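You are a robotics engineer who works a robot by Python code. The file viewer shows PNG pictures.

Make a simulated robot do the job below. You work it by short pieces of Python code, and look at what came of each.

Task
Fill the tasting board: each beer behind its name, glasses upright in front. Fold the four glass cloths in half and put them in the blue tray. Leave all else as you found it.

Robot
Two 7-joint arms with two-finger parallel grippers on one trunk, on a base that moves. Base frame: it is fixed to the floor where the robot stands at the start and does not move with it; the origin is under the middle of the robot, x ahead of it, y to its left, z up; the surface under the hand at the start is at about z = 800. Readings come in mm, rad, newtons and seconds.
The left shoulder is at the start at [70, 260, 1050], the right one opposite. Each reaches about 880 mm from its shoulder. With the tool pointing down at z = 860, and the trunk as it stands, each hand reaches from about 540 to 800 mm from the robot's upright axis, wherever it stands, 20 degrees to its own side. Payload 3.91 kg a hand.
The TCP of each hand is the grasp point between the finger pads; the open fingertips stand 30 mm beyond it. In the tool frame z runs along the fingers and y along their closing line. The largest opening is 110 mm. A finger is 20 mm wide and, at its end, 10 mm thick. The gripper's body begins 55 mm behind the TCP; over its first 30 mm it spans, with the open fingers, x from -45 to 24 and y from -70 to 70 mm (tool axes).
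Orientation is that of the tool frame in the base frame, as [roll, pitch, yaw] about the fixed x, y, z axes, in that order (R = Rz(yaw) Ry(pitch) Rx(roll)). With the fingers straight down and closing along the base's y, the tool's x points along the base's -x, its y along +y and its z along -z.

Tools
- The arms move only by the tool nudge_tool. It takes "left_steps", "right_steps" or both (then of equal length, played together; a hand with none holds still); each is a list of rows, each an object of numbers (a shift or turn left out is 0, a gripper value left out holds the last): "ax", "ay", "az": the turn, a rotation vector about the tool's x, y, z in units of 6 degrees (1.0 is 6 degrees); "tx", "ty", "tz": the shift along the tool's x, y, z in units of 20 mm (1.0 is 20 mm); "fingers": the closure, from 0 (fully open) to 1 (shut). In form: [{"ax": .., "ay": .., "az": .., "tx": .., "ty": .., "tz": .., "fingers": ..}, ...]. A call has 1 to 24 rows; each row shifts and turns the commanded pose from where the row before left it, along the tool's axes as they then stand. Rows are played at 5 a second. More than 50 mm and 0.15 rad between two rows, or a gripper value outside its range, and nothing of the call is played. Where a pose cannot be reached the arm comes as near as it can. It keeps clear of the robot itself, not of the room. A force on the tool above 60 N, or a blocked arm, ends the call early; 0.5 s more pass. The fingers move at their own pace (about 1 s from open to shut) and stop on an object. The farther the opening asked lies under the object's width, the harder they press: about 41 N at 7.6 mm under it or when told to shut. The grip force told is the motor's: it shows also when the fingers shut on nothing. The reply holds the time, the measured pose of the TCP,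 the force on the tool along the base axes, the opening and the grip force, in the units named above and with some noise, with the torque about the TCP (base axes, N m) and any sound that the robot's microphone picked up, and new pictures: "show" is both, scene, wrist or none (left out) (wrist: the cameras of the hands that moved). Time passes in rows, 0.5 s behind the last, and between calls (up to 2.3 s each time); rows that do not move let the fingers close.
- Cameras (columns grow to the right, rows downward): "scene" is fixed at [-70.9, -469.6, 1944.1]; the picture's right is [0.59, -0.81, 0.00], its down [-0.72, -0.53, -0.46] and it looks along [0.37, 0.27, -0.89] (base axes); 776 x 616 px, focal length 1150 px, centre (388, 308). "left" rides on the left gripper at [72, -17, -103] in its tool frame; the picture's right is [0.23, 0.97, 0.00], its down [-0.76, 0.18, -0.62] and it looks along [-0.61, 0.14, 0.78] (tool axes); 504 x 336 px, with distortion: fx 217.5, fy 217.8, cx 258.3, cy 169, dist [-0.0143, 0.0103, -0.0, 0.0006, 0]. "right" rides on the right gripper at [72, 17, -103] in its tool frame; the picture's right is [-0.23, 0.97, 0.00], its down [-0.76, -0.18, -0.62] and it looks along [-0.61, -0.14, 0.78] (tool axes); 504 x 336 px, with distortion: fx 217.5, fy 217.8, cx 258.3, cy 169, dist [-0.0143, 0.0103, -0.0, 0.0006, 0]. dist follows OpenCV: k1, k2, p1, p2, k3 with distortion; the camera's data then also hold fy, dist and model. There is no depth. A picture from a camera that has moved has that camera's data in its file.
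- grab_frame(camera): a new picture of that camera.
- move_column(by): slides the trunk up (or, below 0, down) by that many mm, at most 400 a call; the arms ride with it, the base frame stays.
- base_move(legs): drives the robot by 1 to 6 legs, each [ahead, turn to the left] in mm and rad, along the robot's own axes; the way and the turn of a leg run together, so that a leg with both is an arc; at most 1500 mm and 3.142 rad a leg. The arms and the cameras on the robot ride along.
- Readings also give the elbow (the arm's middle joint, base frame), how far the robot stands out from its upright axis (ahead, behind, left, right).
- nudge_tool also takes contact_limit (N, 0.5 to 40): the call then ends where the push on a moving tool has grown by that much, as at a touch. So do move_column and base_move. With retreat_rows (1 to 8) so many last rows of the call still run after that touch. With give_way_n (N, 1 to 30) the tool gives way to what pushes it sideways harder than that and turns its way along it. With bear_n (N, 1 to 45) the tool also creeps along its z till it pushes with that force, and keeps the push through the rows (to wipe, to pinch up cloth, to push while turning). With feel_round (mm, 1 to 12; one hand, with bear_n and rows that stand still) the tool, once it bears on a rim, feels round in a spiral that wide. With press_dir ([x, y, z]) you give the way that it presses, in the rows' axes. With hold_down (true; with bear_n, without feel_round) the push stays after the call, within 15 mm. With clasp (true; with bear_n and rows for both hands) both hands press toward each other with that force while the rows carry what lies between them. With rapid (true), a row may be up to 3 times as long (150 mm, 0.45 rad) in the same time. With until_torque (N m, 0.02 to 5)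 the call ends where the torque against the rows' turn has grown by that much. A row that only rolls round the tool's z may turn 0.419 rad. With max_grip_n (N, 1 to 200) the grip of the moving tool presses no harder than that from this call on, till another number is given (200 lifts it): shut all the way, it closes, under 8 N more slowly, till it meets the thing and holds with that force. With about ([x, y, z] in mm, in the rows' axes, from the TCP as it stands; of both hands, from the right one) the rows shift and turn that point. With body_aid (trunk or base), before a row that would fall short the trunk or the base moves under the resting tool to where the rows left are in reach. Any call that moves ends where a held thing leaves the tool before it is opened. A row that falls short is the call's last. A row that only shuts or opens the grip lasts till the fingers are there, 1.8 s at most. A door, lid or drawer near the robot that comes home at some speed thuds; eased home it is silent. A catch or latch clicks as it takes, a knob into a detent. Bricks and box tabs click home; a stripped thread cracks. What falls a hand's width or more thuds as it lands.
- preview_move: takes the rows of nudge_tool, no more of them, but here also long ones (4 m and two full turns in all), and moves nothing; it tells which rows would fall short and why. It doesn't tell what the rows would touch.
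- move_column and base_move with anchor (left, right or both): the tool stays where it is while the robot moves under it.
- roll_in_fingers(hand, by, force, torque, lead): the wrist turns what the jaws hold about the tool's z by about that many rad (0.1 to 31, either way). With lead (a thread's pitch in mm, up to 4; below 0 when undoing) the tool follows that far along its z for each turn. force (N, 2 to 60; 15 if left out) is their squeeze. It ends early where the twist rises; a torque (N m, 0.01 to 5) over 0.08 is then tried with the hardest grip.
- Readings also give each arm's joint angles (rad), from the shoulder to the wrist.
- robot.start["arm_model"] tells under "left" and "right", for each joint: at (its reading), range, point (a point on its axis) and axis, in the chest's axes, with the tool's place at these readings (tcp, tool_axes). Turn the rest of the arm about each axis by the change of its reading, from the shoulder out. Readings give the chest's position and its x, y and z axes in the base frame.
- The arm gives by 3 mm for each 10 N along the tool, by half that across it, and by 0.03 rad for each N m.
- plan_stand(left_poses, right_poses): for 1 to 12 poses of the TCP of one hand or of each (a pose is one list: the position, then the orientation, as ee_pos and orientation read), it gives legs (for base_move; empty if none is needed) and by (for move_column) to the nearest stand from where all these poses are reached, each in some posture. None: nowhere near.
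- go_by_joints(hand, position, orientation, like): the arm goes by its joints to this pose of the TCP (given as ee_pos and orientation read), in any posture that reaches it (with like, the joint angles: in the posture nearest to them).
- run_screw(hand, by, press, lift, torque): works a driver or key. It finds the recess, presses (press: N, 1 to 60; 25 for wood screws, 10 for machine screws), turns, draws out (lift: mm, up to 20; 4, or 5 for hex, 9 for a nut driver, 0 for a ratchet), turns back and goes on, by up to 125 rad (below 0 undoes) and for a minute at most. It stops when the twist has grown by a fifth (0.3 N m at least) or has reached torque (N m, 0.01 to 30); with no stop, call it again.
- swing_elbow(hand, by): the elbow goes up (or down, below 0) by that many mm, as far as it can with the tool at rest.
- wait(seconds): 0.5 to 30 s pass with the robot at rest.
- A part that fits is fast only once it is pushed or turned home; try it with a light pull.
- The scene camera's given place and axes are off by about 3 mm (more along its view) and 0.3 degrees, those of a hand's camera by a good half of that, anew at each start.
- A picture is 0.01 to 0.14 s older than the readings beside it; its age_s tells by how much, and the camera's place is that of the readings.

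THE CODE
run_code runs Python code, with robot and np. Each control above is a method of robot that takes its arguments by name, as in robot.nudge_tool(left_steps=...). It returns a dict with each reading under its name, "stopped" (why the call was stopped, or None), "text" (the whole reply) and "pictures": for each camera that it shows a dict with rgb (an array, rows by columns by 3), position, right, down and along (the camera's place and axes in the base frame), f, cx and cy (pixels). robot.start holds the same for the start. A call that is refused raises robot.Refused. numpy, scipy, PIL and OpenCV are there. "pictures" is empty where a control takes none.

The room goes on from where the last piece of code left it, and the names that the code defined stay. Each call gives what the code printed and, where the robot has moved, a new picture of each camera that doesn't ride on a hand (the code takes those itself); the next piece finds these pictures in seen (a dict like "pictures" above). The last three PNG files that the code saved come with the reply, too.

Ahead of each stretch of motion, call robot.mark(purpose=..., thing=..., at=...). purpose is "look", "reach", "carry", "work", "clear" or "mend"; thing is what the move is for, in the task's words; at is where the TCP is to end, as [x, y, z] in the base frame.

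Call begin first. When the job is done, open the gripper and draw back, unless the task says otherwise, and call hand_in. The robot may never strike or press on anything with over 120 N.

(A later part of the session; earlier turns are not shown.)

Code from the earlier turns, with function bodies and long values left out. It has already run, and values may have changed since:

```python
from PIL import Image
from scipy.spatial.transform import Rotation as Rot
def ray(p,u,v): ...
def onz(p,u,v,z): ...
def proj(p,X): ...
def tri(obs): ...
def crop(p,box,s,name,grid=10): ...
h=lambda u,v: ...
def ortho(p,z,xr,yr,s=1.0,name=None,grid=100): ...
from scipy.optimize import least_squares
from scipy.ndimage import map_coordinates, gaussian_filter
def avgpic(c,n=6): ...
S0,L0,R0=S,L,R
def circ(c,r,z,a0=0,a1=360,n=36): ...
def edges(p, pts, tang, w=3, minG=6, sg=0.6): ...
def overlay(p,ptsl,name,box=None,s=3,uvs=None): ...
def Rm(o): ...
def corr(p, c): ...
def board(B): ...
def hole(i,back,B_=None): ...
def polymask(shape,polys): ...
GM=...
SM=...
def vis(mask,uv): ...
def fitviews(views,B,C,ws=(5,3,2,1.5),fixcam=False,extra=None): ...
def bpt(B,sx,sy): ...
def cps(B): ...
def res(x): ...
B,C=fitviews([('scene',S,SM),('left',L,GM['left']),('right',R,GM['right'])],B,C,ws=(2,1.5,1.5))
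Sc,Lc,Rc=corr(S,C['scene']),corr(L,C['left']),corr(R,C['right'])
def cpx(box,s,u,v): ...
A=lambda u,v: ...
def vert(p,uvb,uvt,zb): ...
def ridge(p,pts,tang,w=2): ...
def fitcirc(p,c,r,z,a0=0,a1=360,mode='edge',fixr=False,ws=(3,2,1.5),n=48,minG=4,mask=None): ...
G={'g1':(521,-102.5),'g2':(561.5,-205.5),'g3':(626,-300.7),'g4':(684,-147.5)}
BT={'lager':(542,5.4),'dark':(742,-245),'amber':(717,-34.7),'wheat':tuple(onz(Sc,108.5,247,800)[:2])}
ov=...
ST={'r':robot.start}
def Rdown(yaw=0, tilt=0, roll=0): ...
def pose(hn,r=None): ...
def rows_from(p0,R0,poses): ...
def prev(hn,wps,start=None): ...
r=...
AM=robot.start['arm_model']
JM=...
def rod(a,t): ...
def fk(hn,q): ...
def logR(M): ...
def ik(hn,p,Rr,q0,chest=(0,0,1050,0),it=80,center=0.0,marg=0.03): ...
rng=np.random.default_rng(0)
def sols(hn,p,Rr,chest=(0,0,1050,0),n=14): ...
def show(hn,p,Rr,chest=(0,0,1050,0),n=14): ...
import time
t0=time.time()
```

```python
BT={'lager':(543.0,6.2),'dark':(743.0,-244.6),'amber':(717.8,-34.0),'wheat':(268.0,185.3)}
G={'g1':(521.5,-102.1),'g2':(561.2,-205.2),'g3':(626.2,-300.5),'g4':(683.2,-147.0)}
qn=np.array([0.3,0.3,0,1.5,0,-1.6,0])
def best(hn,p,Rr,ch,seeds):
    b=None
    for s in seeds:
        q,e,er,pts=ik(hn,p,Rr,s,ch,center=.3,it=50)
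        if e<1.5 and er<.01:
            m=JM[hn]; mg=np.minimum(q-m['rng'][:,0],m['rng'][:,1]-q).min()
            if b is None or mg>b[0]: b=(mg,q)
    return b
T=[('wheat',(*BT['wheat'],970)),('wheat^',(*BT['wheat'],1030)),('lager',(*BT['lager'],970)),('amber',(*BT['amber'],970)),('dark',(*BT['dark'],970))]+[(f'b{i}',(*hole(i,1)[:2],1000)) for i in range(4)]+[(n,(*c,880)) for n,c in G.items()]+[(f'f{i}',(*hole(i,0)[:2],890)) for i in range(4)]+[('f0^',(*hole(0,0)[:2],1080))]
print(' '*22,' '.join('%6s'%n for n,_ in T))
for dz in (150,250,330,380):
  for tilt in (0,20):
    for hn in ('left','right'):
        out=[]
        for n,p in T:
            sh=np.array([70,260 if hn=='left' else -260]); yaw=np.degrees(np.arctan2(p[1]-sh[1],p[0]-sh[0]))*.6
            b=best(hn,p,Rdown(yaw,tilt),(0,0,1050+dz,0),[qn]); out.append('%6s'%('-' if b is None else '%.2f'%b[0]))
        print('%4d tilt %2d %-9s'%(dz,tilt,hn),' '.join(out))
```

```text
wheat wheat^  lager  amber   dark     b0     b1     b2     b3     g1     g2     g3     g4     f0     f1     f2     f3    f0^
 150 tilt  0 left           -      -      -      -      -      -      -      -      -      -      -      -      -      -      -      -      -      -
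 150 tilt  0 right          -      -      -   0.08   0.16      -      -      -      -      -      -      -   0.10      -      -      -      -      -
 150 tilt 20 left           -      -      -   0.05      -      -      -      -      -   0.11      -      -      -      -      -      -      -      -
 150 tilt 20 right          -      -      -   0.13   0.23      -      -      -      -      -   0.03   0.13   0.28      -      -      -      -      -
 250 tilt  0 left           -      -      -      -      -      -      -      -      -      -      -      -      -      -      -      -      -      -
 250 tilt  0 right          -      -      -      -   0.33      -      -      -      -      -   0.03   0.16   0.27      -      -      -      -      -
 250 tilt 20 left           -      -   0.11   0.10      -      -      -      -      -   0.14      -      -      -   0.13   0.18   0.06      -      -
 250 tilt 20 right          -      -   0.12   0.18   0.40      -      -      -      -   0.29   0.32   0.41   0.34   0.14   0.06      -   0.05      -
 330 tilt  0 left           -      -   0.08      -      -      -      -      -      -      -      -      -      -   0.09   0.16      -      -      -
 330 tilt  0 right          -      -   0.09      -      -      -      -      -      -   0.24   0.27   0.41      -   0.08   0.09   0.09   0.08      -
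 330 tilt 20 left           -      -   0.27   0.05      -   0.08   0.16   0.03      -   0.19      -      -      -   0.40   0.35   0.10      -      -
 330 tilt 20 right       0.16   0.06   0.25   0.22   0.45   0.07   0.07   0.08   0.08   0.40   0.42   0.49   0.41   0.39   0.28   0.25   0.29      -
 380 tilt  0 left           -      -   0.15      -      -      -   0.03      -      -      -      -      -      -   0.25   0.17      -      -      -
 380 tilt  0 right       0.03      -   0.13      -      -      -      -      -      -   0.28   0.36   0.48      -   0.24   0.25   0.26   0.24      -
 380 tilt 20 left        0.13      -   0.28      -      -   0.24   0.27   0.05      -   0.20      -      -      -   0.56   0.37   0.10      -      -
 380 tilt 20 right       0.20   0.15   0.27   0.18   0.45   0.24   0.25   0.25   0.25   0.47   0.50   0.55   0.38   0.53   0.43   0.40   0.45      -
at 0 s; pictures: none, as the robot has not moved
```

```python
def gp(c,zc,Rr,off):
    # TCP so that the point at tool z=off lies on the axis c at height zc
    return np.array([c[0],c[1],zc])-Rr[:,2]*off
def sh(w,dz): return [(np.array(p,float)-[0,0,dz],Rr) for p,Rr in w]
up=lambda p,d:np.array(p,float)+[0,0,d]
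for dz in (330,370):
  for tilt in (20,30):
    Ra,Rb,Rc_,Rd=Rdown(-15,tilt),Rdown(-30,tilt),Rdown(-20,tilt),Rdown(-25,tilt)
    a=gp(BT['wheat'],965,Ra,5); b=gp(hole(1,1),973,Rb,5); c=gp(BT['lager'],965,Rc_,5); d=gp(hole(0,1),973,Rd,5)
    w=[(up(a,70),Ra),(a,Ra),(up(a,45),Ra),(up(b,37),Rb),(b,Rb),(up(b,55),Rb),(up(c,60),Rc_),(c,Rc_),(up(c,45),Rc_),(up(d,37),Rd),(d,Rd)]
    print(dz,tilt,'L',prev('left',sh(w,dz))['text'])
    Ra,Rb,Rc_,Rd=Rdown(15,tilt),Rdown(10,tilt),Rdown(0,tilt),Rdown(0,tilt)
    a=gp(BT['amber'],965,Ra,5); b=gp(hole(2,1),973,Rb,5); c=gp(BT['dark'],965,Rc_,5); d=gp(hole(3,1),973,Rd,5)
    w=[(up(a,70),Ra),(a,Ra),(up(a,100),Ra),(up(b,90),Rb),(b,Rb),(up(b,55),Rb),(up(c,60),Rc_),(c,Rc_),(up(c,100),Rc_),(up(d,90),Rd),(d,Rd)]
    print(dz,tilt,'R',prev('right',sh(w,dz))['text'])
```

```text
330 20 L left hand would fall short: row 1, 2, 3, 4, 5, 6, 7, 8, 9, 10 (row 1: joint 4 at its end (1 is at the shoulder); short by 198.0 mm and 0.279 rad; another posture of the arm reaches the last pose; with body_aid the robot looks for a place from which the rows are in reach)
330 20 R right hand would fall short: row 1, 2, 3, 4, 5, 6, 7, 8, 9, 10, 11 (row 1: joint 1, 2 at its end (1 is at the shoulder); short by 305.0 mm and 0.227 rad; another posture of the arm reaches the last pose; with body_aid the robot looks for a place from which the rows are in reach)
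330 30 L left hand would fall short: row 1, 2, 3, 4, 5, 6, 7, 8, 9, 10, 11 (row 1: joint 4 at its end (1 is at the shoulder); short by 216.0 mm and 0.401 rad; another posture of the arm reaches the last pose; with body_aid the robot looks for a place from which the rows are in reach)
330 30 R right hand would fall short: row 1, 2, 3, 4, 5, 6, 7, 8, 9, 10, 11 (row 1: joint 1, 2 at its end (1 is at the shoulder); short by 289.0 mm and 0.297 rad; another posture of the arm reaches the last pose; with body_aid the robot looks for a place from which the rows are in reach)
370 20 L left hand would fall short: row 1, 2, 3, 4, 5, 6, 7, 8, 9, 10 (row 1: joint 4 at its end (1 is at the shoulder); short by 218.0 mm and 0.279 rad; another posture of the arm reaches the last pose; with body_aid the robot looks for a place from which the rows are in reach)
370 20 R right hand would fall short: row 1, 2, 3, 4, 5, 6, 7, 8, 9, 10, 11 (row 1: joint 1, 2 at its end (1 is at the shoulder); short by 323.0 mm and 0.227 rad; another posture of the arm reaches the last pose; with body_aid the robot looks for a place from which the rows are in reach)
370 30 L left hand would fall short: row 1, 2, 3, 4, 5, 6, 7, 8, 9, 10 (row 1: joint 4 at its end (1 is at the shoulder); short by 238.0 mm and 0.401 rad; another posture of the arm reaches the last pose; with body_aid the robot looks for a place from which the rows are in reach)
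370 30 R right hand would fall short: row 1, 2, 3, 4, 5, 6, 7, 8, 9, 10, 11 (row 1: joint 1, 2 at its end (1 is at the shoulder); short by 307.0 mm and 0.314 rad; another posture of the arm reaches the last pose; with body_aid the robot looks for a place from which the rows are in reach)
at 0 s; pictures: scene
```

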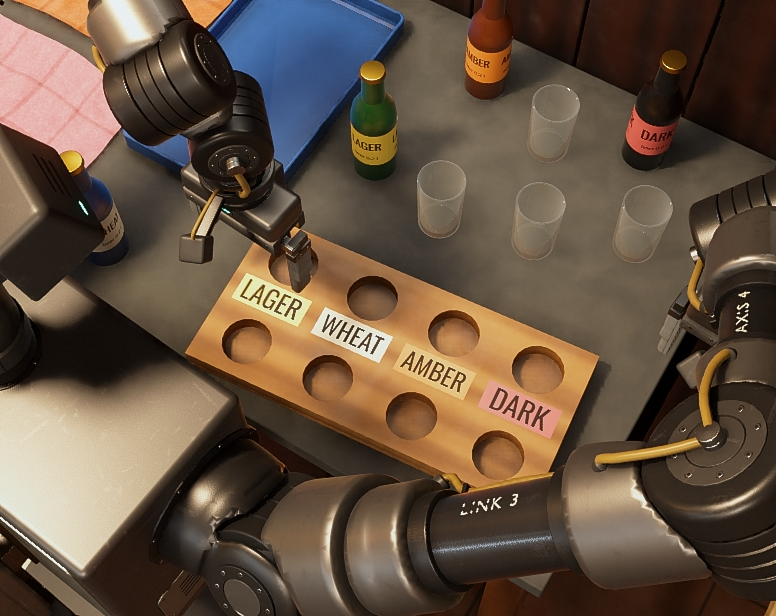

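```python
def brief(r,hs=('left','right')):
    ST['r']=r
    print('t',r.get('time'),'stopped',r['stopped'],'| chest',r.get('chest position'),'| base',r.get('robot x, y, heading'))
    for hn in hs:
        print(' ',hn,r[hn+'_ee_pos'],r[hn+'_orientation'],'F',r[hn+'_force'],'w',r[hn+'_gripper_width'],'g',r[hn+'_grip_force'],'q',np.round(r[hn+'_joint angles'],2).tolist())
    known=('time','left_','right_','trunk','robot x','stands','chest')
    for l in r['text'].split('\n'):
        if not l.startswith(known): print('  !',l)
robot.mark(purpose='reach',thing='wheat beer',at=[317,-8,1308])
r=robot.move_column(by=360); brief(r)
L1=avgpic('left');R1=avgpic('right')
def save(p,name,s=2):
    im=Image.fromarray(p['rgb']); im.resize((im.width*s,im.height*s),Image.LANCZOS).save(name)
save(L1,'a.png');save(R1,'b.png')
ortho(corr(L1,C['left']),800,(0,1000),(-500,1100),1,'c.png');
```

```text
t 5.1 stopped None | chest [0.1, -0.2, 1409.2] | base [-1.3, 1.2, 0.0]
  left [316.7, -8.4, 1307.3] [3.14, 0.0, 3.142] F [-0.2, 0.0, -0.1] w 109.9 g 0.1 q [2.2, -0.02, -1.58, 2.17, -1.16, 0.5, -2.42]
  right [464.6, -462.0, 1328.3] [-3.138, -0.002, -3.136] F [0.1, -0.2, 0.0] w 109.9 g 0.0 q [-0.48, 2.39, 0.38, 1.83, -1.12, 0.61, 2.33]
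at 5 s; pictures: scene, a.png, b.png, c.png
```

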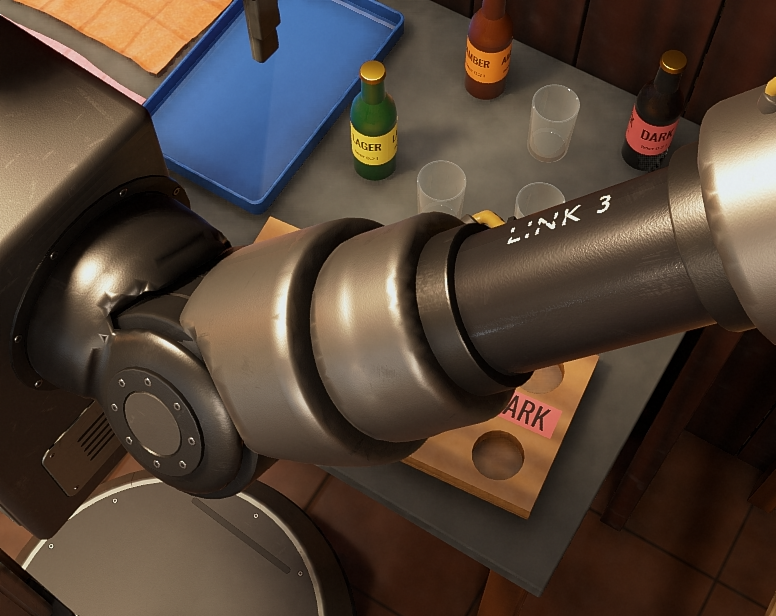

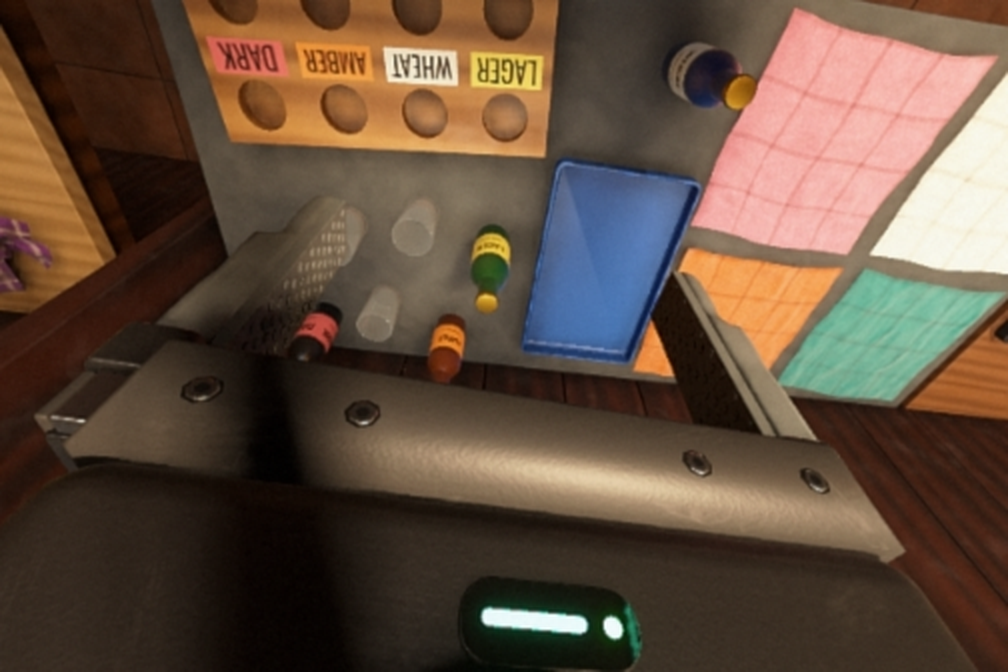

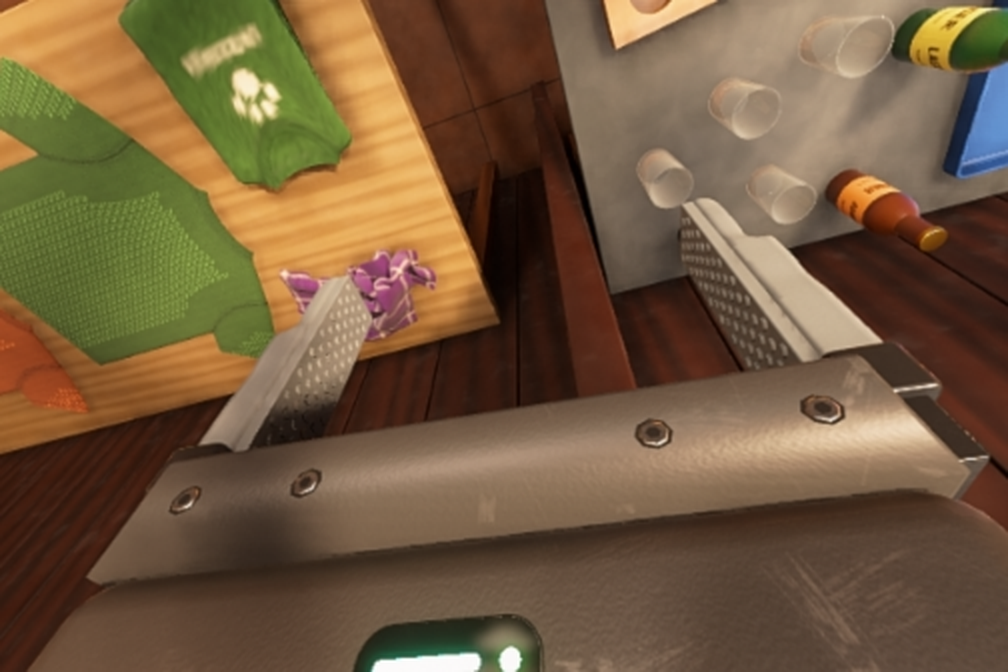

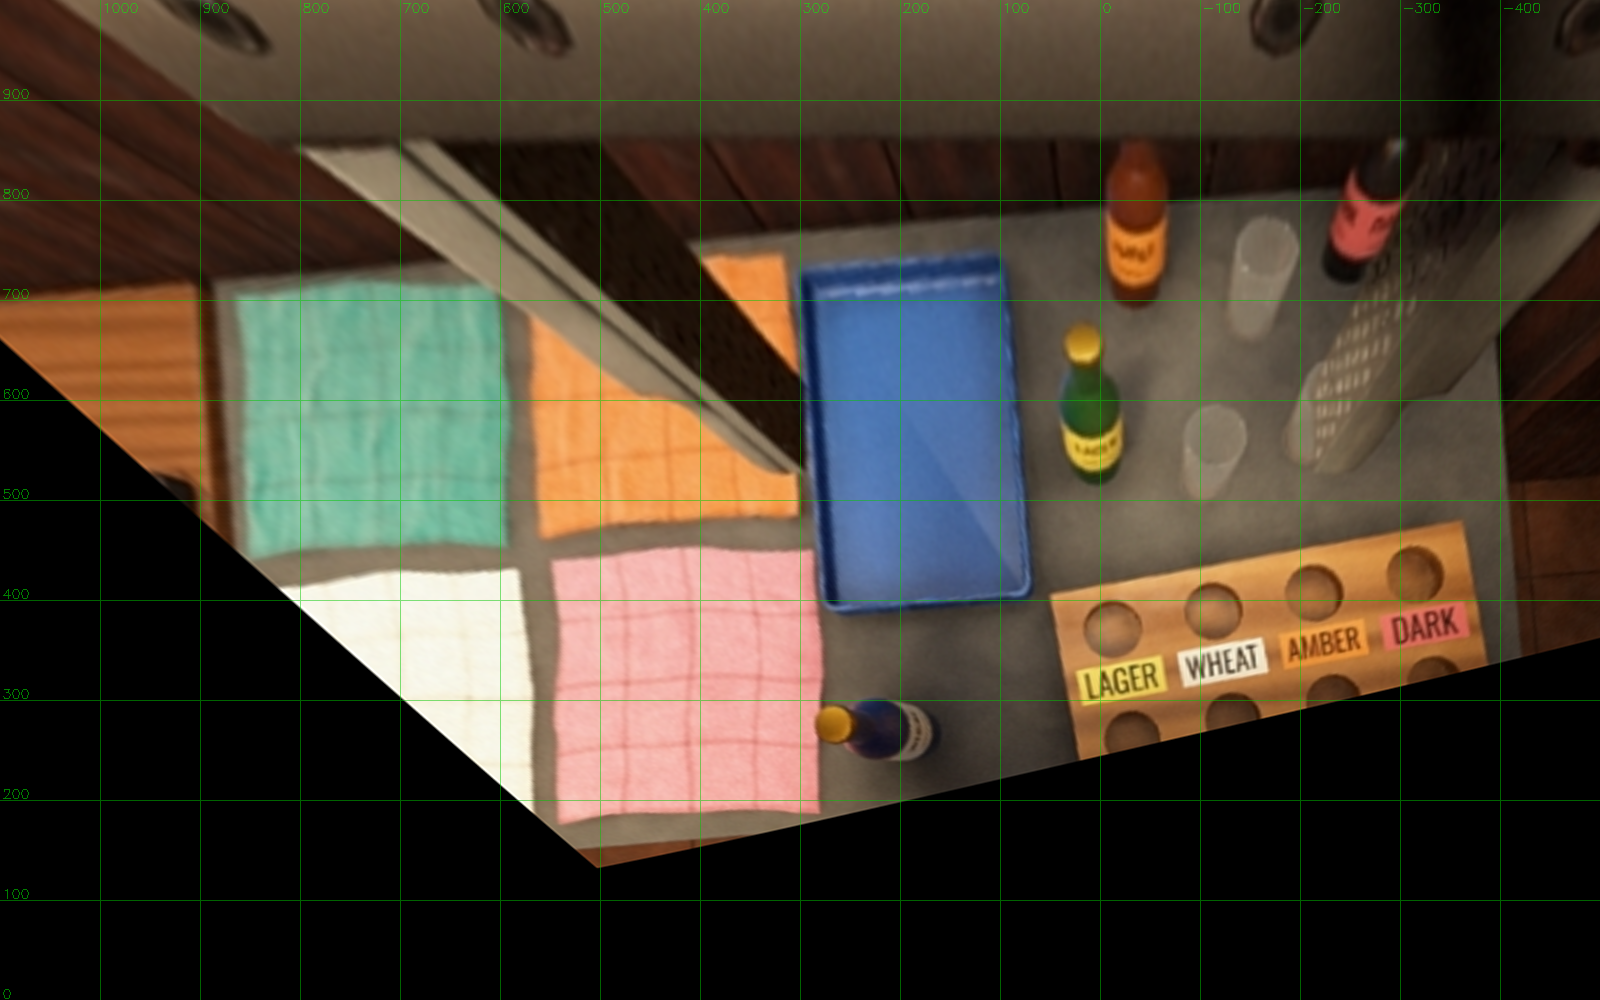

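```python
_board=board
def board(B):
    pts,tg,ids=_board(B); k=ids!=4   # front edge left out
    return pts[k],tg[k],ids[k]
VIEWS=[('scene',S0,SM),('left',L0,GM['left']),('right',R0,GM['right']),('left',L1,GM['left']),('right',R1,GM['right'])]
B,C=fitviews(VIEWS,B,C,ws=(2,1.5,1.5))
R1c=corr(R1,C['right']); L1c=corr(L1,C['left']); Sc=corr(S0,C['scene'])
print('post foot',onz(R1c,270,43,0),onz(Sc,612,522,0), 'post up',tri([(R1c,*h(608,385)),(L1c,*h(100,290))]))
for n,c in G.items():
    print(n,fitcirc(Sc,c,25.8,885,mode='ridge'),fitcirc(R1c,c,25.8,885,mode='ridge',ws=(1.5,1.5),fixr=True))
ov=[circ(c,25.8,885) for c in G.values()]+[circ(c,13,972) for c in BT.values()]+[circ(c,25.7,800) for c in BT.values()]
overlay(R1c,ov,'a.png',(290,0,504,150),6); overlay(L1c,ov,'b.png',(130,0,400,200),5)
def jpath(hn,q0,q1,ch):
    for s in np.linspace(0,1,7):
        x,Rx,pts,_=fk(hn,np.array(q0)*(1-s)+np.array(q1)*s); print('   ',(x+ch[:3]).round(),'elbow',(pts[3]+ch[:3]).round(),'z',np.round(Rx[:,2],2).tolist())
ch=np.array([0,0,1409,0.])
for hn,c,yaw in (('left',BT['wheat'],-15),('right',BT['amber'],15)):
    Ra=Rdown(yaw,25); a=up(gp(c,965,Ra,5),75)
    q,e,er,pts=ik(hn,a,Ra,qn,ch,center=.3); print(hn,np.round(q,2).tolist(),e,er,pts[3])
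    jpath(hn,ST['r'][hn+'_joint angles'],q,ch)
```

```text
scene 300 med 0.1; left 199 med 0.1; right 17 med 0.1; left 279 med 0.1; right 13 med 0.41; 
{'cx': (340.92, 0.98), 'cy': (-166.46, 0.93), 'z': (827.77, 1.23), 'yaw': (10.26, 0.1), 'pitch': (97.95, 0.14), 'row': (52.94, 0.1), 'rb': (27.77, 0.07), 'rf': (26.79, 0.08), 'hl': (199.97, 0.29), 'hw': (96.12, 0.19), 'll': (41.15, 0.11), 'lw': (17.15, 0.07), 'lo': (3.37, 0.1)}
scene [-0.35, 1.08, 1.24, -0.22, -0.12, 0.18]
left [0.26, -0.22, -1.93, -0.19, 0.08, 0.05]
right [0.25, 0.66, 1.75, -0.17, 0.1, 0.13]
post foot [ 619.  -433.5    0. ] [ 616.5 -438.     0. ] post up (array([ 649.7, -418.8, 1070.5]), [81.1, 81.1])
g1 (array([ 522.1, -102. ,   25.8]), 47, 0.1) (array([ 520.2, -104.3,   25.8]), 48, 0.21)
g2 (array([ 561.9, -205.1,   25.8]), 48, 0.09) (array([ 559.7, -206.8,   25.8]), 48, 0.2)
g3 (array([ 626.8, -300.4,   25.8]), 48, 0.11) (array([ 623.8, -302. ,   25.8]), 46, 0.18)
g4 (array([ 684.1, -146.8,   25.8]), 48, 0.1) (array([ 681. , -148.6,   25.8]), 48, 0.17)
left [-0.2, 0.44, -0.66, 2.48, -0.01, -1.69, 0.53] 55.35448847945 0.026119449115821924 [  25.7  404.4 1060.4]
    [ 317.   -8. 1308.] elbow [ 375.  223. 1632.] z [0.0, -0.0, -1.0]
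    [ 277.  -96. 1284.] elbow [ 438.  252. 1501.] z [-0.23, -0.5, -0.83]
    [ 279. -149. 1314.] elbow [ 445.  282. 1355.] z [-0.23, -0.88, -0.42]
    [ 342. -140. 1323.] elbow [ 394.  313. 1218.] z [0.11, -0.99, -0.1]
    [ 413.  -68. 1255.] elbow [ 295.  343. 1114.] z [0.55, -0.82, -0.15]
    [ 410.   47. 1121.] elbow [ 164.  374. 1059.] z [0.7, -0.47, -0.54]
    [295. 172. 999.] elbow [  26.  404. 1060.] z [0.39, -0.09, -0.92]
right [0.89, -0.12, -0.38, 0.91, -0.65, -1.29, 0.79] 7.357120203938263e-13 2.8611952506500523e-16 [ 378.6 -202.4 1195.7]
    [ 465. -461. 1329.] elbow [ 225. -511. 1648.] z [-0.0, -0.0, -1.0]
    [ 493. -598. 1314.] elbow [ 137. -606. 1551.] z [0.43, 0.05, -0.9]
    [ 504. -688. 1225.] elbow [ 101. -638. 1405.] z [0.65, -0.03, -0.76]
    [ 545. -673. 1086.] elbow [ 133. -602. 1258.] z [0.68, -0.09, -0.73]
    [ 626. -530.  975.] elbow [ 219. -505. 1160.] z [0.62, -0.04, -0.79]
    [ 704. -294.  958.] elbow [ 317. -363. 1140.] z [0.51, 0.07, -0.86]
    [ 716.  -35. 1045.] elbow [ 379. -202. 1196.] z [0.41, 0.11, -0.91]
at 5 s; pictures: a.png, b.png
```

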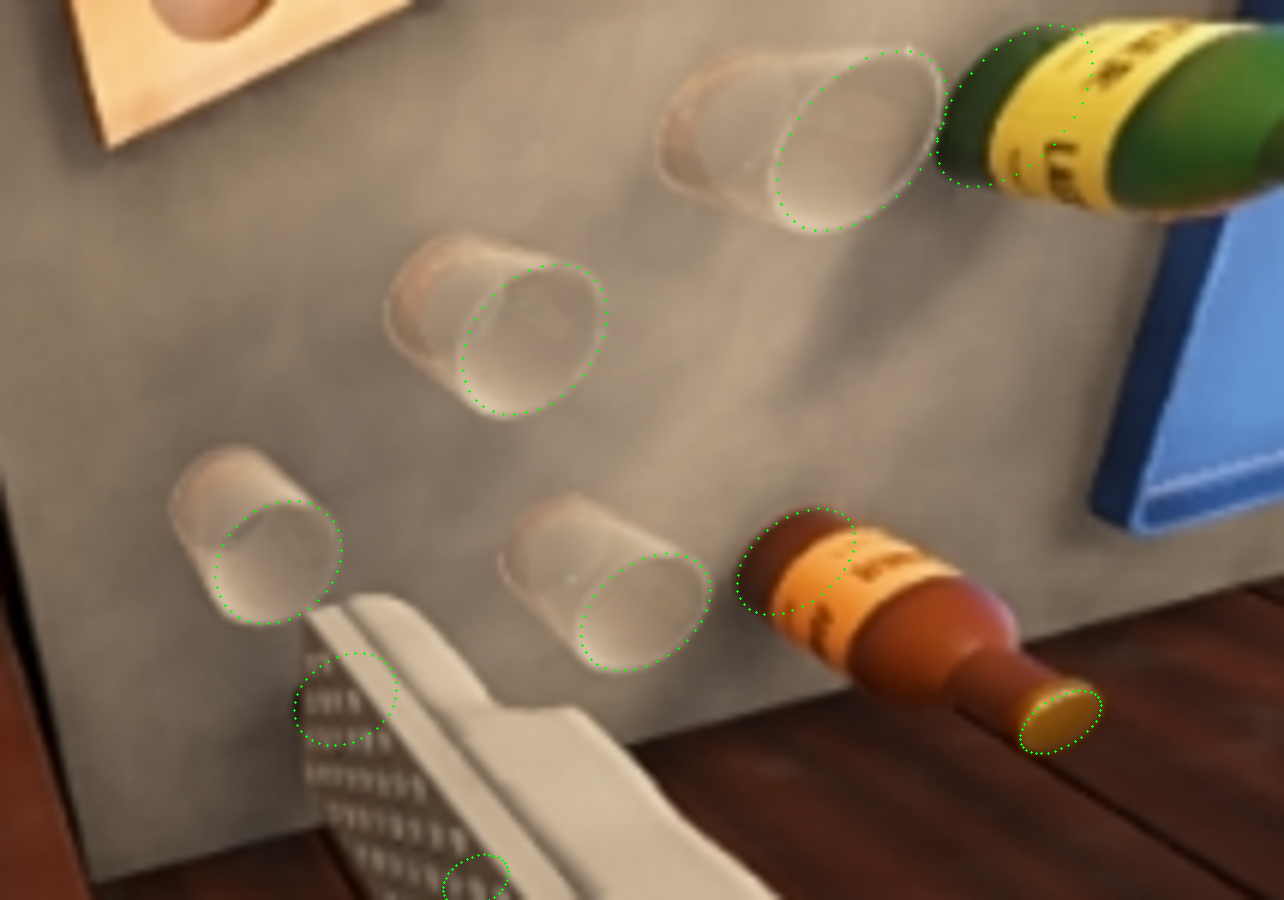

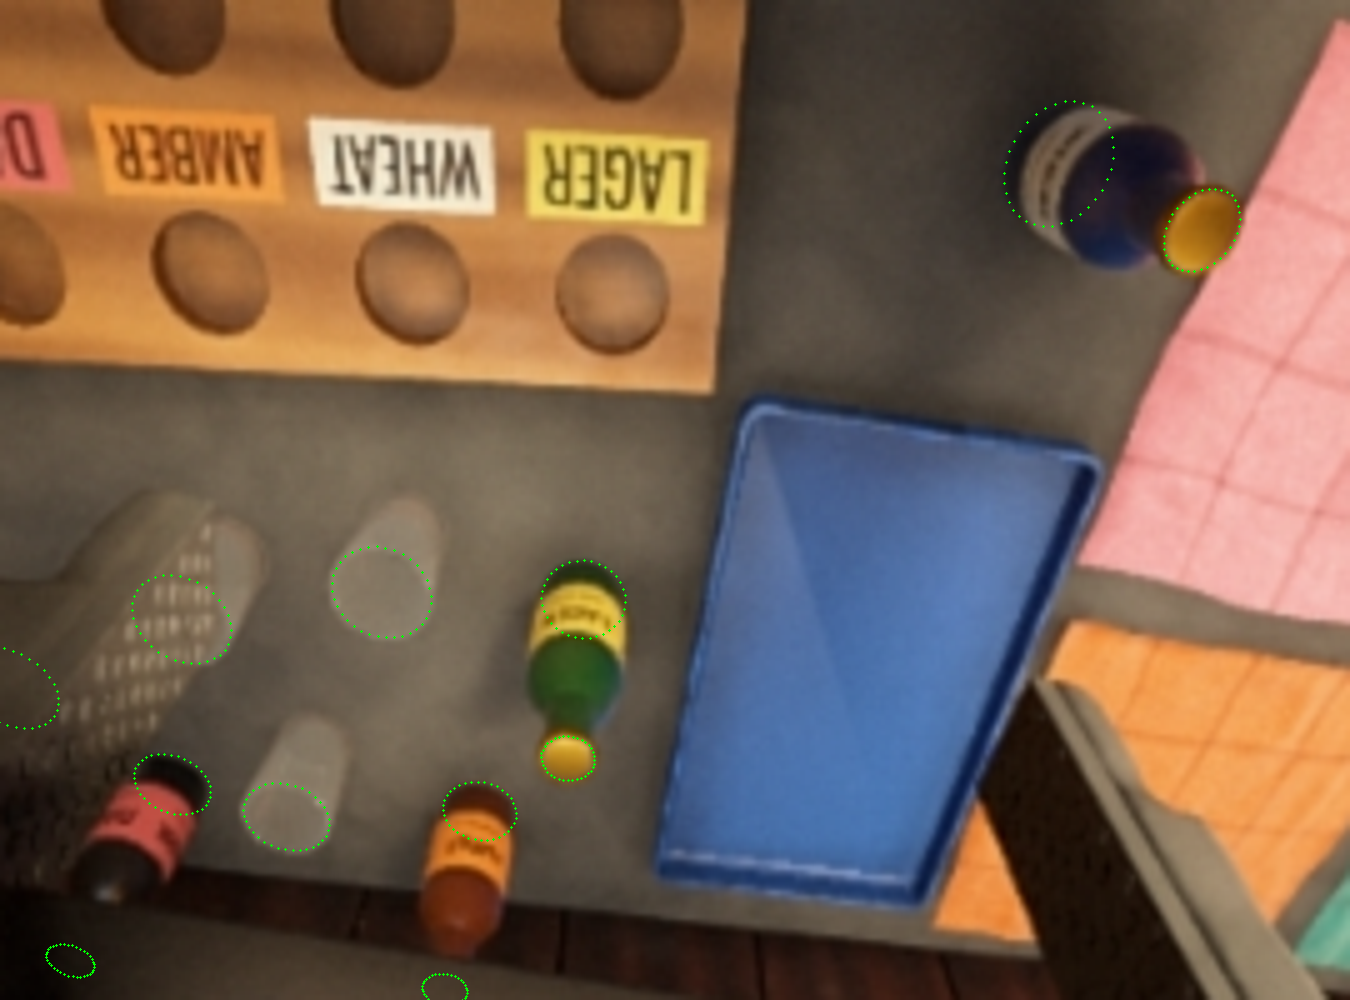

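```python
S1=avgpic('scene')
def bright(p,g=.55):
    q={k:v for k,v in p.items() if k!='_f'}; q['rgb']=(255*(p['rgb']/255.)**g).astype('u1'); return q
vl=lambda x,y,z0=0,z1=1800,n=60:np.stack([np.full(n,x),np.full(n,y),np.linspace(z0,z1,n)],1)
ov=[vl(618,-435)]
overlay(bright(corr(S1,C['scene'])),ov,'a.png',(0,250,776,616),2)
overlay(bright(R1c),ov,'b.png',(150,0,400,220),5)
overlay(bright(L1c),ov,'c.png',(0,0,200,280),4)
```

```text
at 5 s; pictures: a.png, b.png, c.png
```

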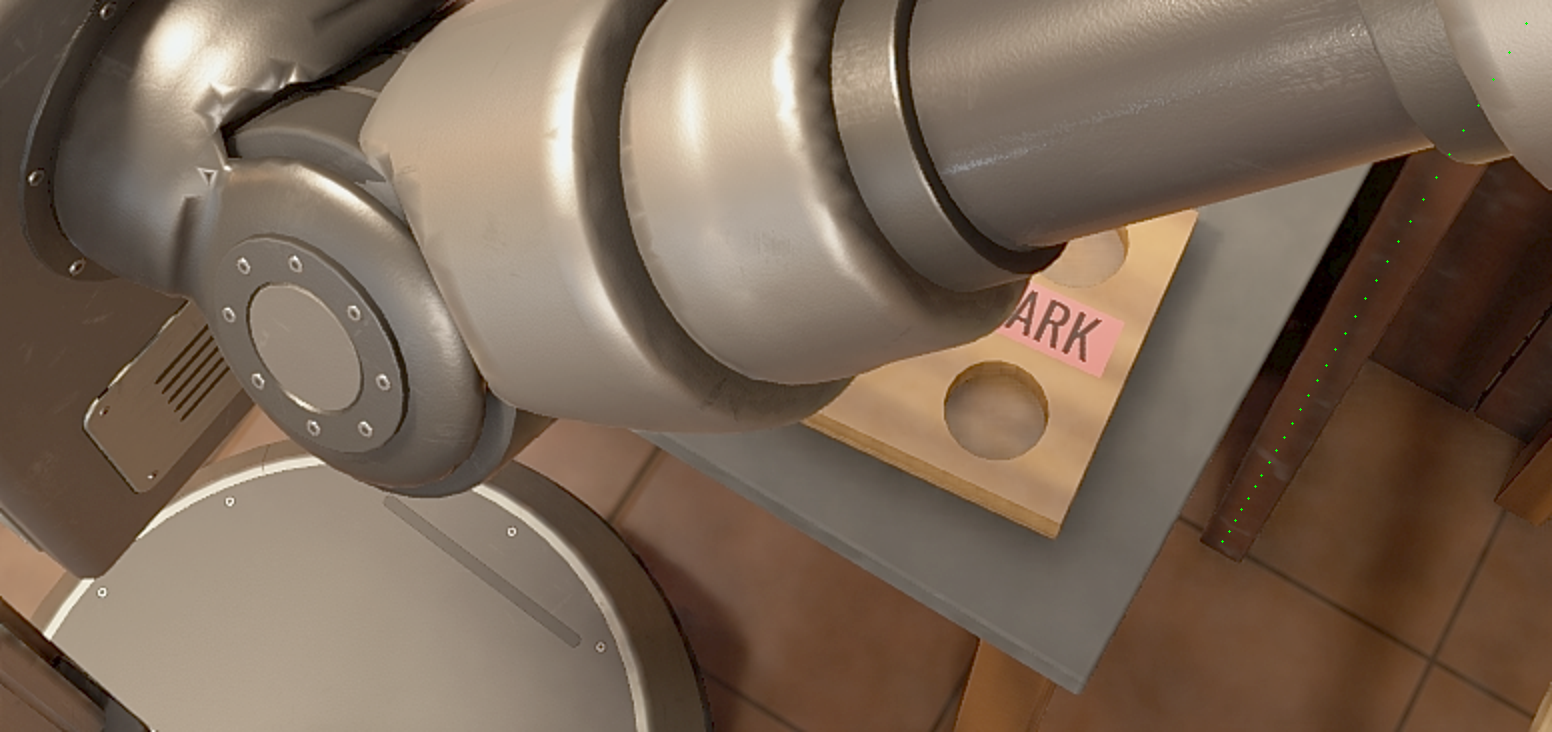

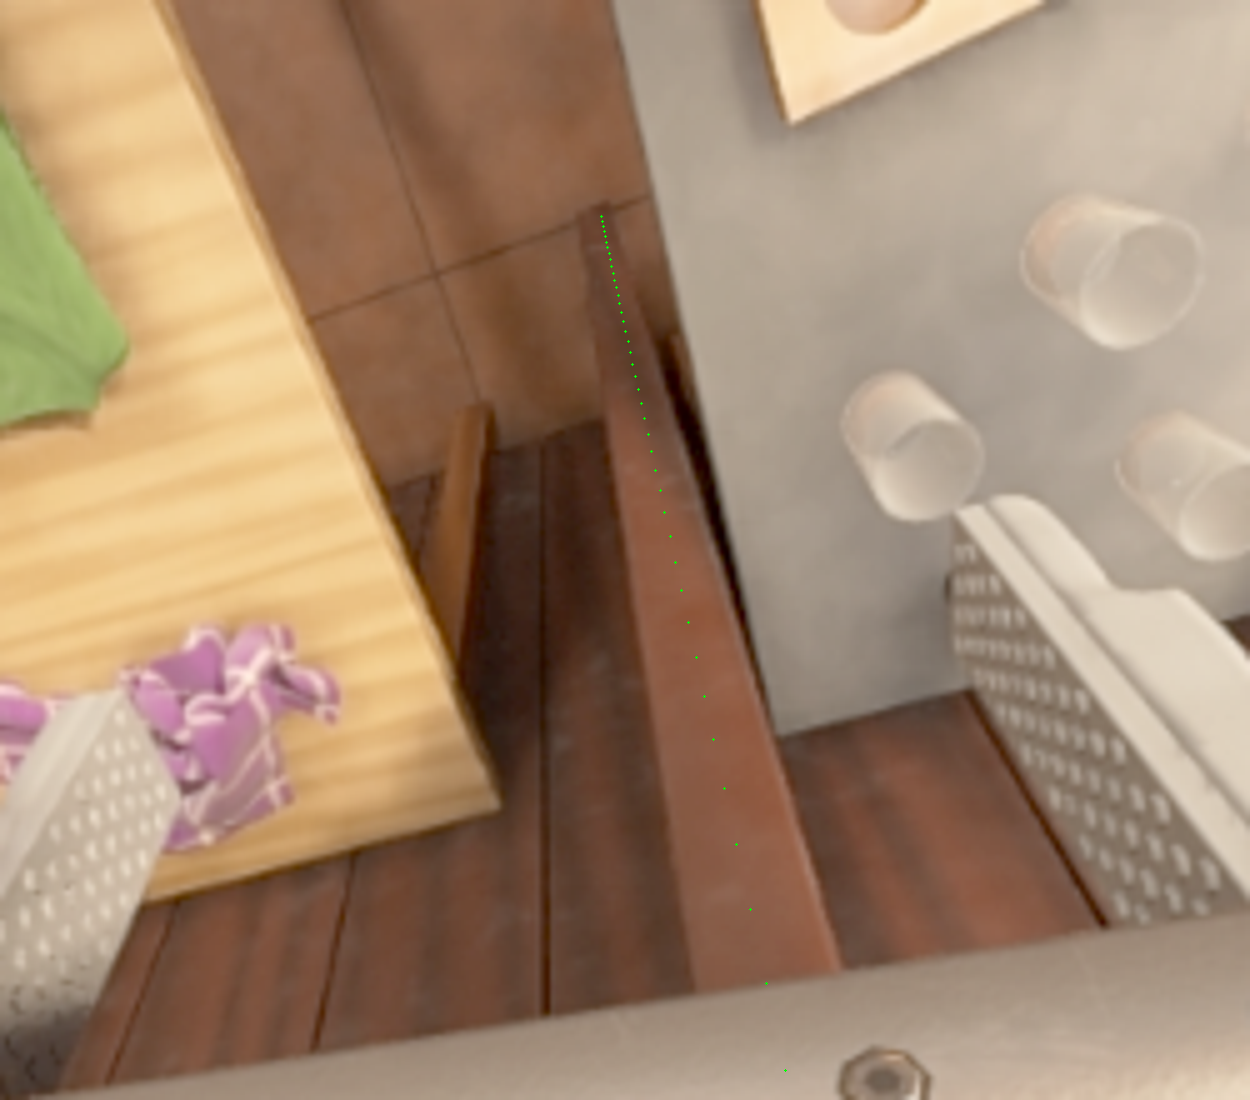

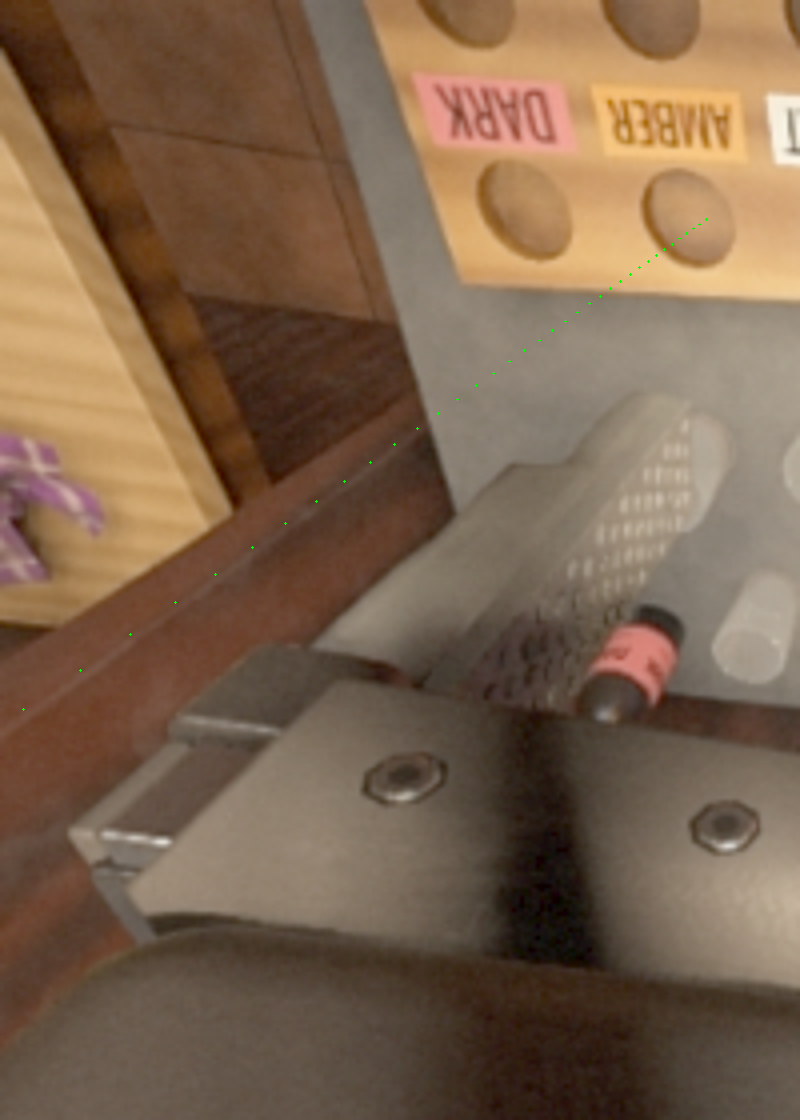

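```python
def margin(hn,q): m=JM[hn]; return float(np.minimum(q-m['rng'][:,0],m['rng'][:,1]-q).min())
def mg_at(hn,ps,Rr,ch,seed=qn):
    out=[];q=seed
    for p in ps:
        q,e,er,pts=ik(hn,p,Rr,q,ch,center=.3,it=45,marg=0.01)
        out.append(margin(hn,q) if e<1 and er<.01 else -e/100-er)
    return min(out),q
yaws=(-90,-70,-50,-30,-10,10,30)
for nm,c,zc,ups in (('wheat',BT['wheat'],965,(0,50)),('b1',hole(1,1),973,(0,45)),('lager',BT['lager'],965,(0,50)),('b0',hole(0,1),973,(0,45))):
    print(nm,yaws)
    for tilt in (10,15,20,25,30):
        print('  ',tilt,[round(mg_at('left',[up(gp(c,zc,Rdown(y,tilt),5),u) for u in ups],Rdown(y,tilt),ch)[0],2) for y in yaws])
```

```text
wheat (-90, -70, -50, -30, -10, 10, 30)
   10 [-0.18, -0.15, -0.15, -0.15, -0.15, -0.15, -0.15]
   15 [-0.19, -0.15, -0.16, -0.21, -0.21, -0.15, -0.15]
   20 [-0.22, -0.15, -0.2, -0.26, -0.26, -0.19, -0.15]
   25 [-0.27, -0.15, -0.22, -0.29, -0.29, -0.2, -0.15]
   30 [-0.34, -0.15, -0.22, -0.31, -0.33, -0.19, -0.15]
b1 (-90, -70, -50, -30, -10, 10, 30)
   10 [0.01, 0.02, 0.04, 0.03, 0.01, -0.09, -0.2]
   15 [0.04, 0.09, 0.11, 0.1, 0.05, -0.04, -0.2]
   20 [0.06, 0.12, 0.2, 0.17, 0.1, 0.01, -0.22]
   25 [0.02, 0.08, 0.23, 0.25, 0.14, 0.02, -0.24]
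   30 [0.01, 0.02, 0.25, 0.32, 0.18, 0.03, -0.27]
lager (-90, -70, -50, -30, -10, 10, 30)
   10 [0.07, 0.1, 0.12, 0.13, 0.13, 0.1, 0.07]
   15 [0.04, 0.08, 0.13, 0.2, 0.19, 0.15, 0.09]
   20 [0.02, 0.03, 0.11, 0.22, 0.26, 0.2, 0.11]
   25 [0.01, -0.01, 0.08, 0.21, 0.33, 0.24, 0.13]
   30 [-0.02, -0.15, 0.03, 0.22, 0.4, 0.28, 0.14]
b0 (-90, -70, -50, -30, -10, 10, 30)
   10 [-0.28, -0.17, -0.13, -0.14, -0.19, -0.31, -0.44]
   15 [-0.17, -0.03, 0.02, 0.02, -0.06, -0.22, -0.42]
   20 [-0.09, 0.04, 0.11, 0.11, 0.04, -0.15, -0.42]
   25 [-0.04, 0.11, 0.21, 0.2, 0.09, -0.11, -0.43]
   30 [0.01, 0.16, 0.3, 0.3, 0.14, -0.09, -0.46]
at 5 s; pictures: none, as the robot has not moved
```

```python
for yaw,tilt in ((0,0),(0,-15),(-45,0),(-90,0),(-45,15)):
    Rr=Rdown(yaw,tilt); print(yaw,tilt)
    for u in (0,50): show('left',up(gp(BT['wheat'],965,Rr,5),u),Rr,ch,n=12); print('   --')
yaws=(-30,-10,10,30,50,70,90)
for nm,c,zc,ups in (('wheat',BT['wheat'],965,(0,50)),('b1',hole(1,1),973,(0,45)),('lager',BT['lager'],965,(0,50)),('b0',hole(0,1),973,(0,45)),('amber',BT['amber'],965,(0,100)),('b2',hole(2,1),973,(0,45)),('dark',BT['dark'],965,(0,100)),('b3',hole(3,1),973,(0,45))):
    print(nm,yaws)
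    for tilt in (20,25,30,35):
        print('  ',tilt,[round(mg_at('right',[up(gp(c,zc,Rdown(y,tilt),5),u) for u in ups],Rdown(y,tilt),ch)[0],2) for y in yaws])
```

```text
0 0
    [1.4, 0.27, -2.29, 2.36, -1.1, -0.65, -2.71] marg 0.15 elbow [ 432.  338. 1325.]
   --
    [1.68, 0.07, -2.54, 2.48, -0.77, -0.61, -2.62] marg 0.03 elbow [ 449.  269. 1427.]
   --
0 -15
    [1.46, 0.34, -2.3, 2.22, -0.93, -0.26, -2.97] marg 0.03 elbow [ 430.  364. 1349.]
   --
    [1.52, 0.38, -2.17, 2.35, -1.05, -0.2, -2.86] marg 0.14 elbow [ 430.  377. 1375.]
   --
-45 0
    [1.41, 0.26, -2.31, 2.36, -1.08, -0.65, 2.78] marg 0.15 elbow [ 433.  334. 1328.]
   --
    [1.68, 0.07, -2.54, 2.48, -0.77, -0.61, 2.88] marg 0.03 elbow [ 449.  269. 1426.]
   --
-90 0
   --
    [1.68, 0.07, -2.54, 2.48, -0.77, -0.61, 2.09] marg 0.03 elbow [ 449.  269. 1426.]
   --
-45 15
    [-0.25, 0.39, -0.69, 2.43, 0.7, -1.78, -0.68] marg 0.08 elbow [   6.  387. 1057.]
    [1.3, 0.44, -2.31, 2.44, -0.93, -1.02, 2.53] marg 0.07 elbow [ 403.  402. 1296.]
   --
   --
wheat (-30, -10, 10, 30, 50, 70, 90)
   20 [-0.34, -0.14, 0.04, 0.13, 0.15, 0.13, 0.07]
   25 [-0.39, -0.16, 0.06, 0.17, 0.2, 0.15, 0.05]
   30 [-0.47, -0.18, 0.07, 0.2, 0.24, 0.17, 0.02]
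   35 [-0.53, -0.22, 0.07, 0.21, 0.29, 0.18, -0.29]
b1 (-30, -10, 10, 30, 50, 70, 90)
   20 [-0.27, -0.05, 0.07, 0.1, 0.03, -0.14, -0.4]
   25 [-0.25, 0.03, 0.17, 0.21, 0.11, -0.08, -0.38]
   30 [-0.25, 0.06, 0.2, 0.19, 0.17, -0.06, -0.41]
   35 [-0.28, 0.08, 0.19, 0.14, 0.13, -0.06, -0.46]
lager (-30, -10, 10, 30, 50, 70, 90)
   20 [0.12, 0.2, 0.27, 0.2, 0.11, 0.03, 0.01]
   25 [0.14, 0.24, 0.33, 0.21, 0.07, -0.06, -0.03]
   30 [0.15, 0.28, 0.38, 0.22, 0.02, -0.21, -0.09]
   35 [0.15, 0.31, 0.46, 0.28, 0.01, -0.31, -0.14]
b0 (-30, -10, 10, 30, 50, 70, 90)
   20 [-0.43, -0.15, 0.04, 0.1, 0.1, 0.02, -0.15]
   25 [-0.44, -0.1, 0.1, 0.2, 0.19, 0.08, -0.11]
   30 [-0.46, -0.08, 0.15, 0.29, 0.29, 0.13, -0.09]
   35 [-0.53, -0.08, 0.19, 0.27, 0.06, 0.09, -0.1]
amber (-30, -10, 10, 30, 50, 70, 90)
   20 [-0.05, 0.17, 0.21, 0.22, 0.18, -0.06, -0.28]
   25 [0.09, 0.21, 0.26, 0.26, 0.23, 0.15, -0.24]
   30 [0.13, 0.25, 0.3, 0.3, 0.26, 0.18, -0.25]
   35 [0.16, 0.28, 0.34, 0.35, 0.29, 0.19, -0.27]
b2 (-30, -10, 10, 30, 50, 70, 90)
   20 [-0.09, 0.06, 0.1, 0.05, -0.11, -0.34, -0.64]
   25 [-0.03, 0.14, 0.17, 0.14, -0.05, -0.34, -0.63]
   30 [0.02, 0.17, 0.15, 0.17, -0.02, -0.36, -0.7]
   35 [0.02, 0.16, 0.14, 0.12, 0.01, -0.41, -0.78]
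dark (-30, -10, 10, 30, 50, 70, 90)
   20 [0.42, 0.44, 0.43, 0.42, 0.4, -0.13, -0.34]
   25 [0.44, 0.46, 0.45, 0.42, 0.41, -0.13, -0.38]
   30 [0.46, 0.49, 0.47, 0.43, 0.41, -0.12, -0.41]
   35 [0.49, 0.53, 0.52, 0.46, 0.41, -0.13, -0.45]
b3 (-30, -10, 10, 30, 50, 70, 90)
   20 [0.04, 0.1, 0.07, -0.05, -0.28, -0.59, -0.84]
   25 [0.12, 0.21, 0.16, 0.01, -0.26, -0.58, -0.92]
   30 [0.19, 0.19, 0.21, 0.04, -0.27, -0.61, -0.97]
   35 [0.21, 0.18, 0.08, 0.05, -0.3, -0.68, -1.04]
at 5 s; pictures: none, as the robot has not moved
```

```python
for yaw,tilt in ((0,0),(-20,0),(-20,-10),(-20,8)):
    Ra=Rdown(yaw,tilt)
    a=gp(BT['wheat'],965,Ra,5); b=gp(hole(1,1),973,Ra,5); c=gp(BT['lager'],965,Ra,5); d=gp(hole(0,1),973,Ra,5)
    w=[((310,30,1180),Ra),((285,130,1050),Ra),(up(a,45),Ra),(a,Ra),(up(a,42),Ra),(up(b,34),Ra),(b,Ra),(up(b,50),Ra),(up(c,55),Ra),(c,Ra),(up(c,45),Ra),(up(d,37),Ra),(d,Ra)]
    print(yaw,tilt,'L',prev('left',w)['text'])
q0=np.array(ST['r']['right_joint angles'])
def sweep(hn,q0,q1,ch,n=25):
    X=[];E=[];W=[]
    for s in np.linspace(0,1,n):
        x,Rx,pts,_=fk(hn,q0*(1-s)+q1*s); X.append(x+ch[:3]);E.append(pts[3]+ch[:3]);W.append(np.array([pts[4],pts[5],pts[6],x-55*Rx[:,2]+70*Rx[:,1],x-55*Rx[:,2]-70*Rx[:,1],x+30*Rx[:,2]+65*Rx[:,1],x+30*Rx[:,2]-65*Rx[:,1]])+ch[:3])
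    X=np.array(X);W=np.array(W); d=X[-1]-X[0]; t=np.clip((X-X[0])@d/(d@d),0,1); dev=np.linalg.norm(X-X[0]-t[:,None]*d,axis=1).max()
    Wf=W.reshape(-1,3); dp=np.hypot(np.maximum(597-Wf[:,0],0),np.maximum(np.abs(Wf[:,1]+437)-25,0)).min()
    return dict(dev=round(dev),zmin=round(X[:,2].min()),wzmin=round(Wf[:,2].min()),part=round(dp),ymin=round(Wf[:,1].min()),eymin=round(np.array(E)[:,1].min()))
for p,yaw,tilt in (((400,-150,1100),20,30),((350,-50,1080),30,30),((300,120,1060),40,28),((450,-150,1120),20,35),((450,-100,1080),20,28),((400,-250,1100),10,35)):
    Ra=Rdown(yaw,tilt); q,e,er,pts=ik('right',p,Ra,qn,ch,center=.3); print(p,np.round(q,2).tolist(),round(e),sweep('right',q0,q,ch))
```

```text
0 0 L left hand would fall short: row 10 (row 10: joint 3, 7 at its end (1 is at the shoulder); short by 38.0 mm and 0.0 rad; another posture of the arm reaches the last pose; with body_aid the robot looks for a place from which the rows are in reach)
-20 0 L left hand would fall short: row 4, 6, 7, 8, 9, 10, 11, 12 (row 4: joint 5, 7 at its end (1 is at the shoulder); short by 10.0 mm and 0.0 rad; another posture of the arm reaches the last pose; with body_aid the robot looks for a place from which the rows are in reach)
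-20 -10 L left hand would fall short: row 3, 4, 5, 6, 7, 8, 9, 10, 11, 12 (row 3: joint 5, 7 at its end (1 is at the shoulder); short by 18.0 mm and 0.0 rad; another posture of the arm reaches the last pose; with body_aid the robot looks for a place from which the rows are in reach)
-20 8 L left hand would fall short: row 3, 5, 6, 7, 9, 10, 11, 12 (row 3: joint 3, 4 at its end (1 is at the shoulder); short by 57.0 mm and 0.0 rad; another posture of the arm reaches the last pose; with body_aid the robot looks for a place from which the rows are in reach)
(400, -150, 1100) [0.32, 0.41, -0.88, 2.48, 0.58, -1.96, 0.11] 0 {'dev': 164, 'zmin': 1090, 'wzmin': 1057, 'part': 69, 'ymin': -597, 'eymin': -638}
(350, -50, 1080) [0.33, 0.28, -1.12, 2.43, 0.33, -1.91, 0.38] 0 {'dev': 224, 'zmin': 1026, 'wzmin': 996, 'part': 100, 'ymin': -614, 'eymin': -638}
(300, 120, 1060) [0.36, -0.08, -1.31, 2.09, 0.1, -1.87, 0.58] 0 {'dev': 335, 'zmin': 905, 'wzmin': 879, 'part': 132, 'ymin': -647, 'eymin': -638}
(450, -150, 1120) [0.34, 0.32, -0.74, 2.39, 0.63, -1.91, -0.08] 0 {'dev': 160, 'zmin': 1109, 'wzmin': 1076, 'part': 38, 'ymin': -596, 'eymin': -638}
(450, -100, 1080) [0.35, 0.22, -0.83, 2.24, 0.54, -1.92, 0.04] 0 {'dev': 206, 'zmin': 1052, 'wzmin': 1018, 'part': 41, 'ymin': -618, 'eymin': -638}
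(400, -250, 1100) [0.0, -0.28, 0.22, 2.48, 0.0, -1.88, -0.48] 17 {'dev': 137, 'zmin': 1086, 'wzmin': 1053, 'part': 65, 'ymin': -578, 'eymin': -638}
at 5 s; pictures: scene
```

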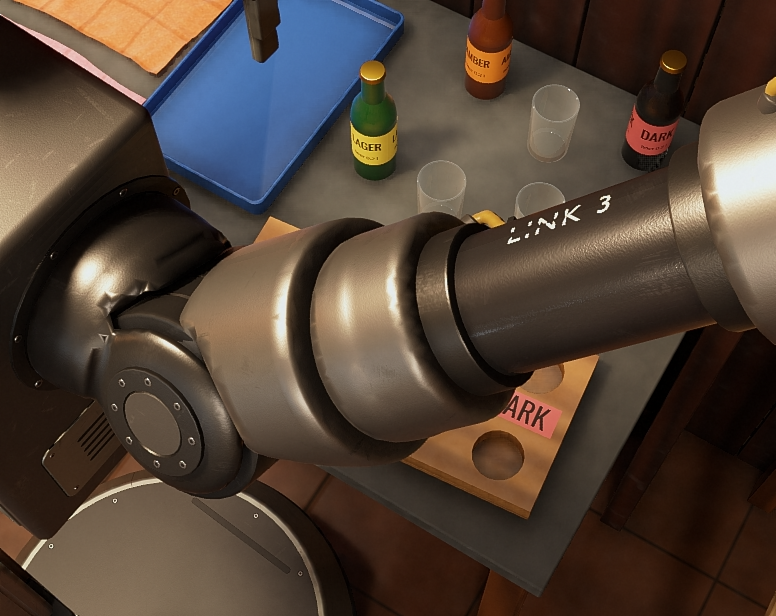

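```python
for y1,y2,y3,y4,t2 in ((0,0,25,25,0),(15,15,40,30,0),(20,20,40,30,-10),(10,10,30,20,10),(20,10,50,50,0)):
    Ra,Rb,Rc_,Rd=Rdown(y1),Rdown(y2),Rdown(y3,t2),Rdown(y4,t2)
    a=gp(BT['wheat'],965,Ra,5); b=gp(hole(1,1),973,Rb,5); c=gp(BT['lager'],965,Rc_,5); d=gp(hole(0,1),973,Rd,5)
    w=[((310,30,1180),Ra),((285,130,1050),Ra),(up(a,45),Ra),(a,Ra),(up(a,42),Ra),(up(b,34),Rb),(b,Rb),(up(b,50),Rb),(up(c,55),Rc_),(c,Rc_),(up(c,45),Rc_),(up(d,37),Rd),(d,Rd),(up(d,60),Rd)]
    print(y1,y2,y3,y4,t2,'L',prev('left',w)['text'])
```

```text
0 0 25 25 0 L every row is in reach
15 15 40 30 0 L every row is in reach
20 20 40 30 -10 L every row is in reach
10 10 30 20 10 L every row is in reach
20 10 50 50 0 L every row is in reach
at 5 s; pictures: scene
```

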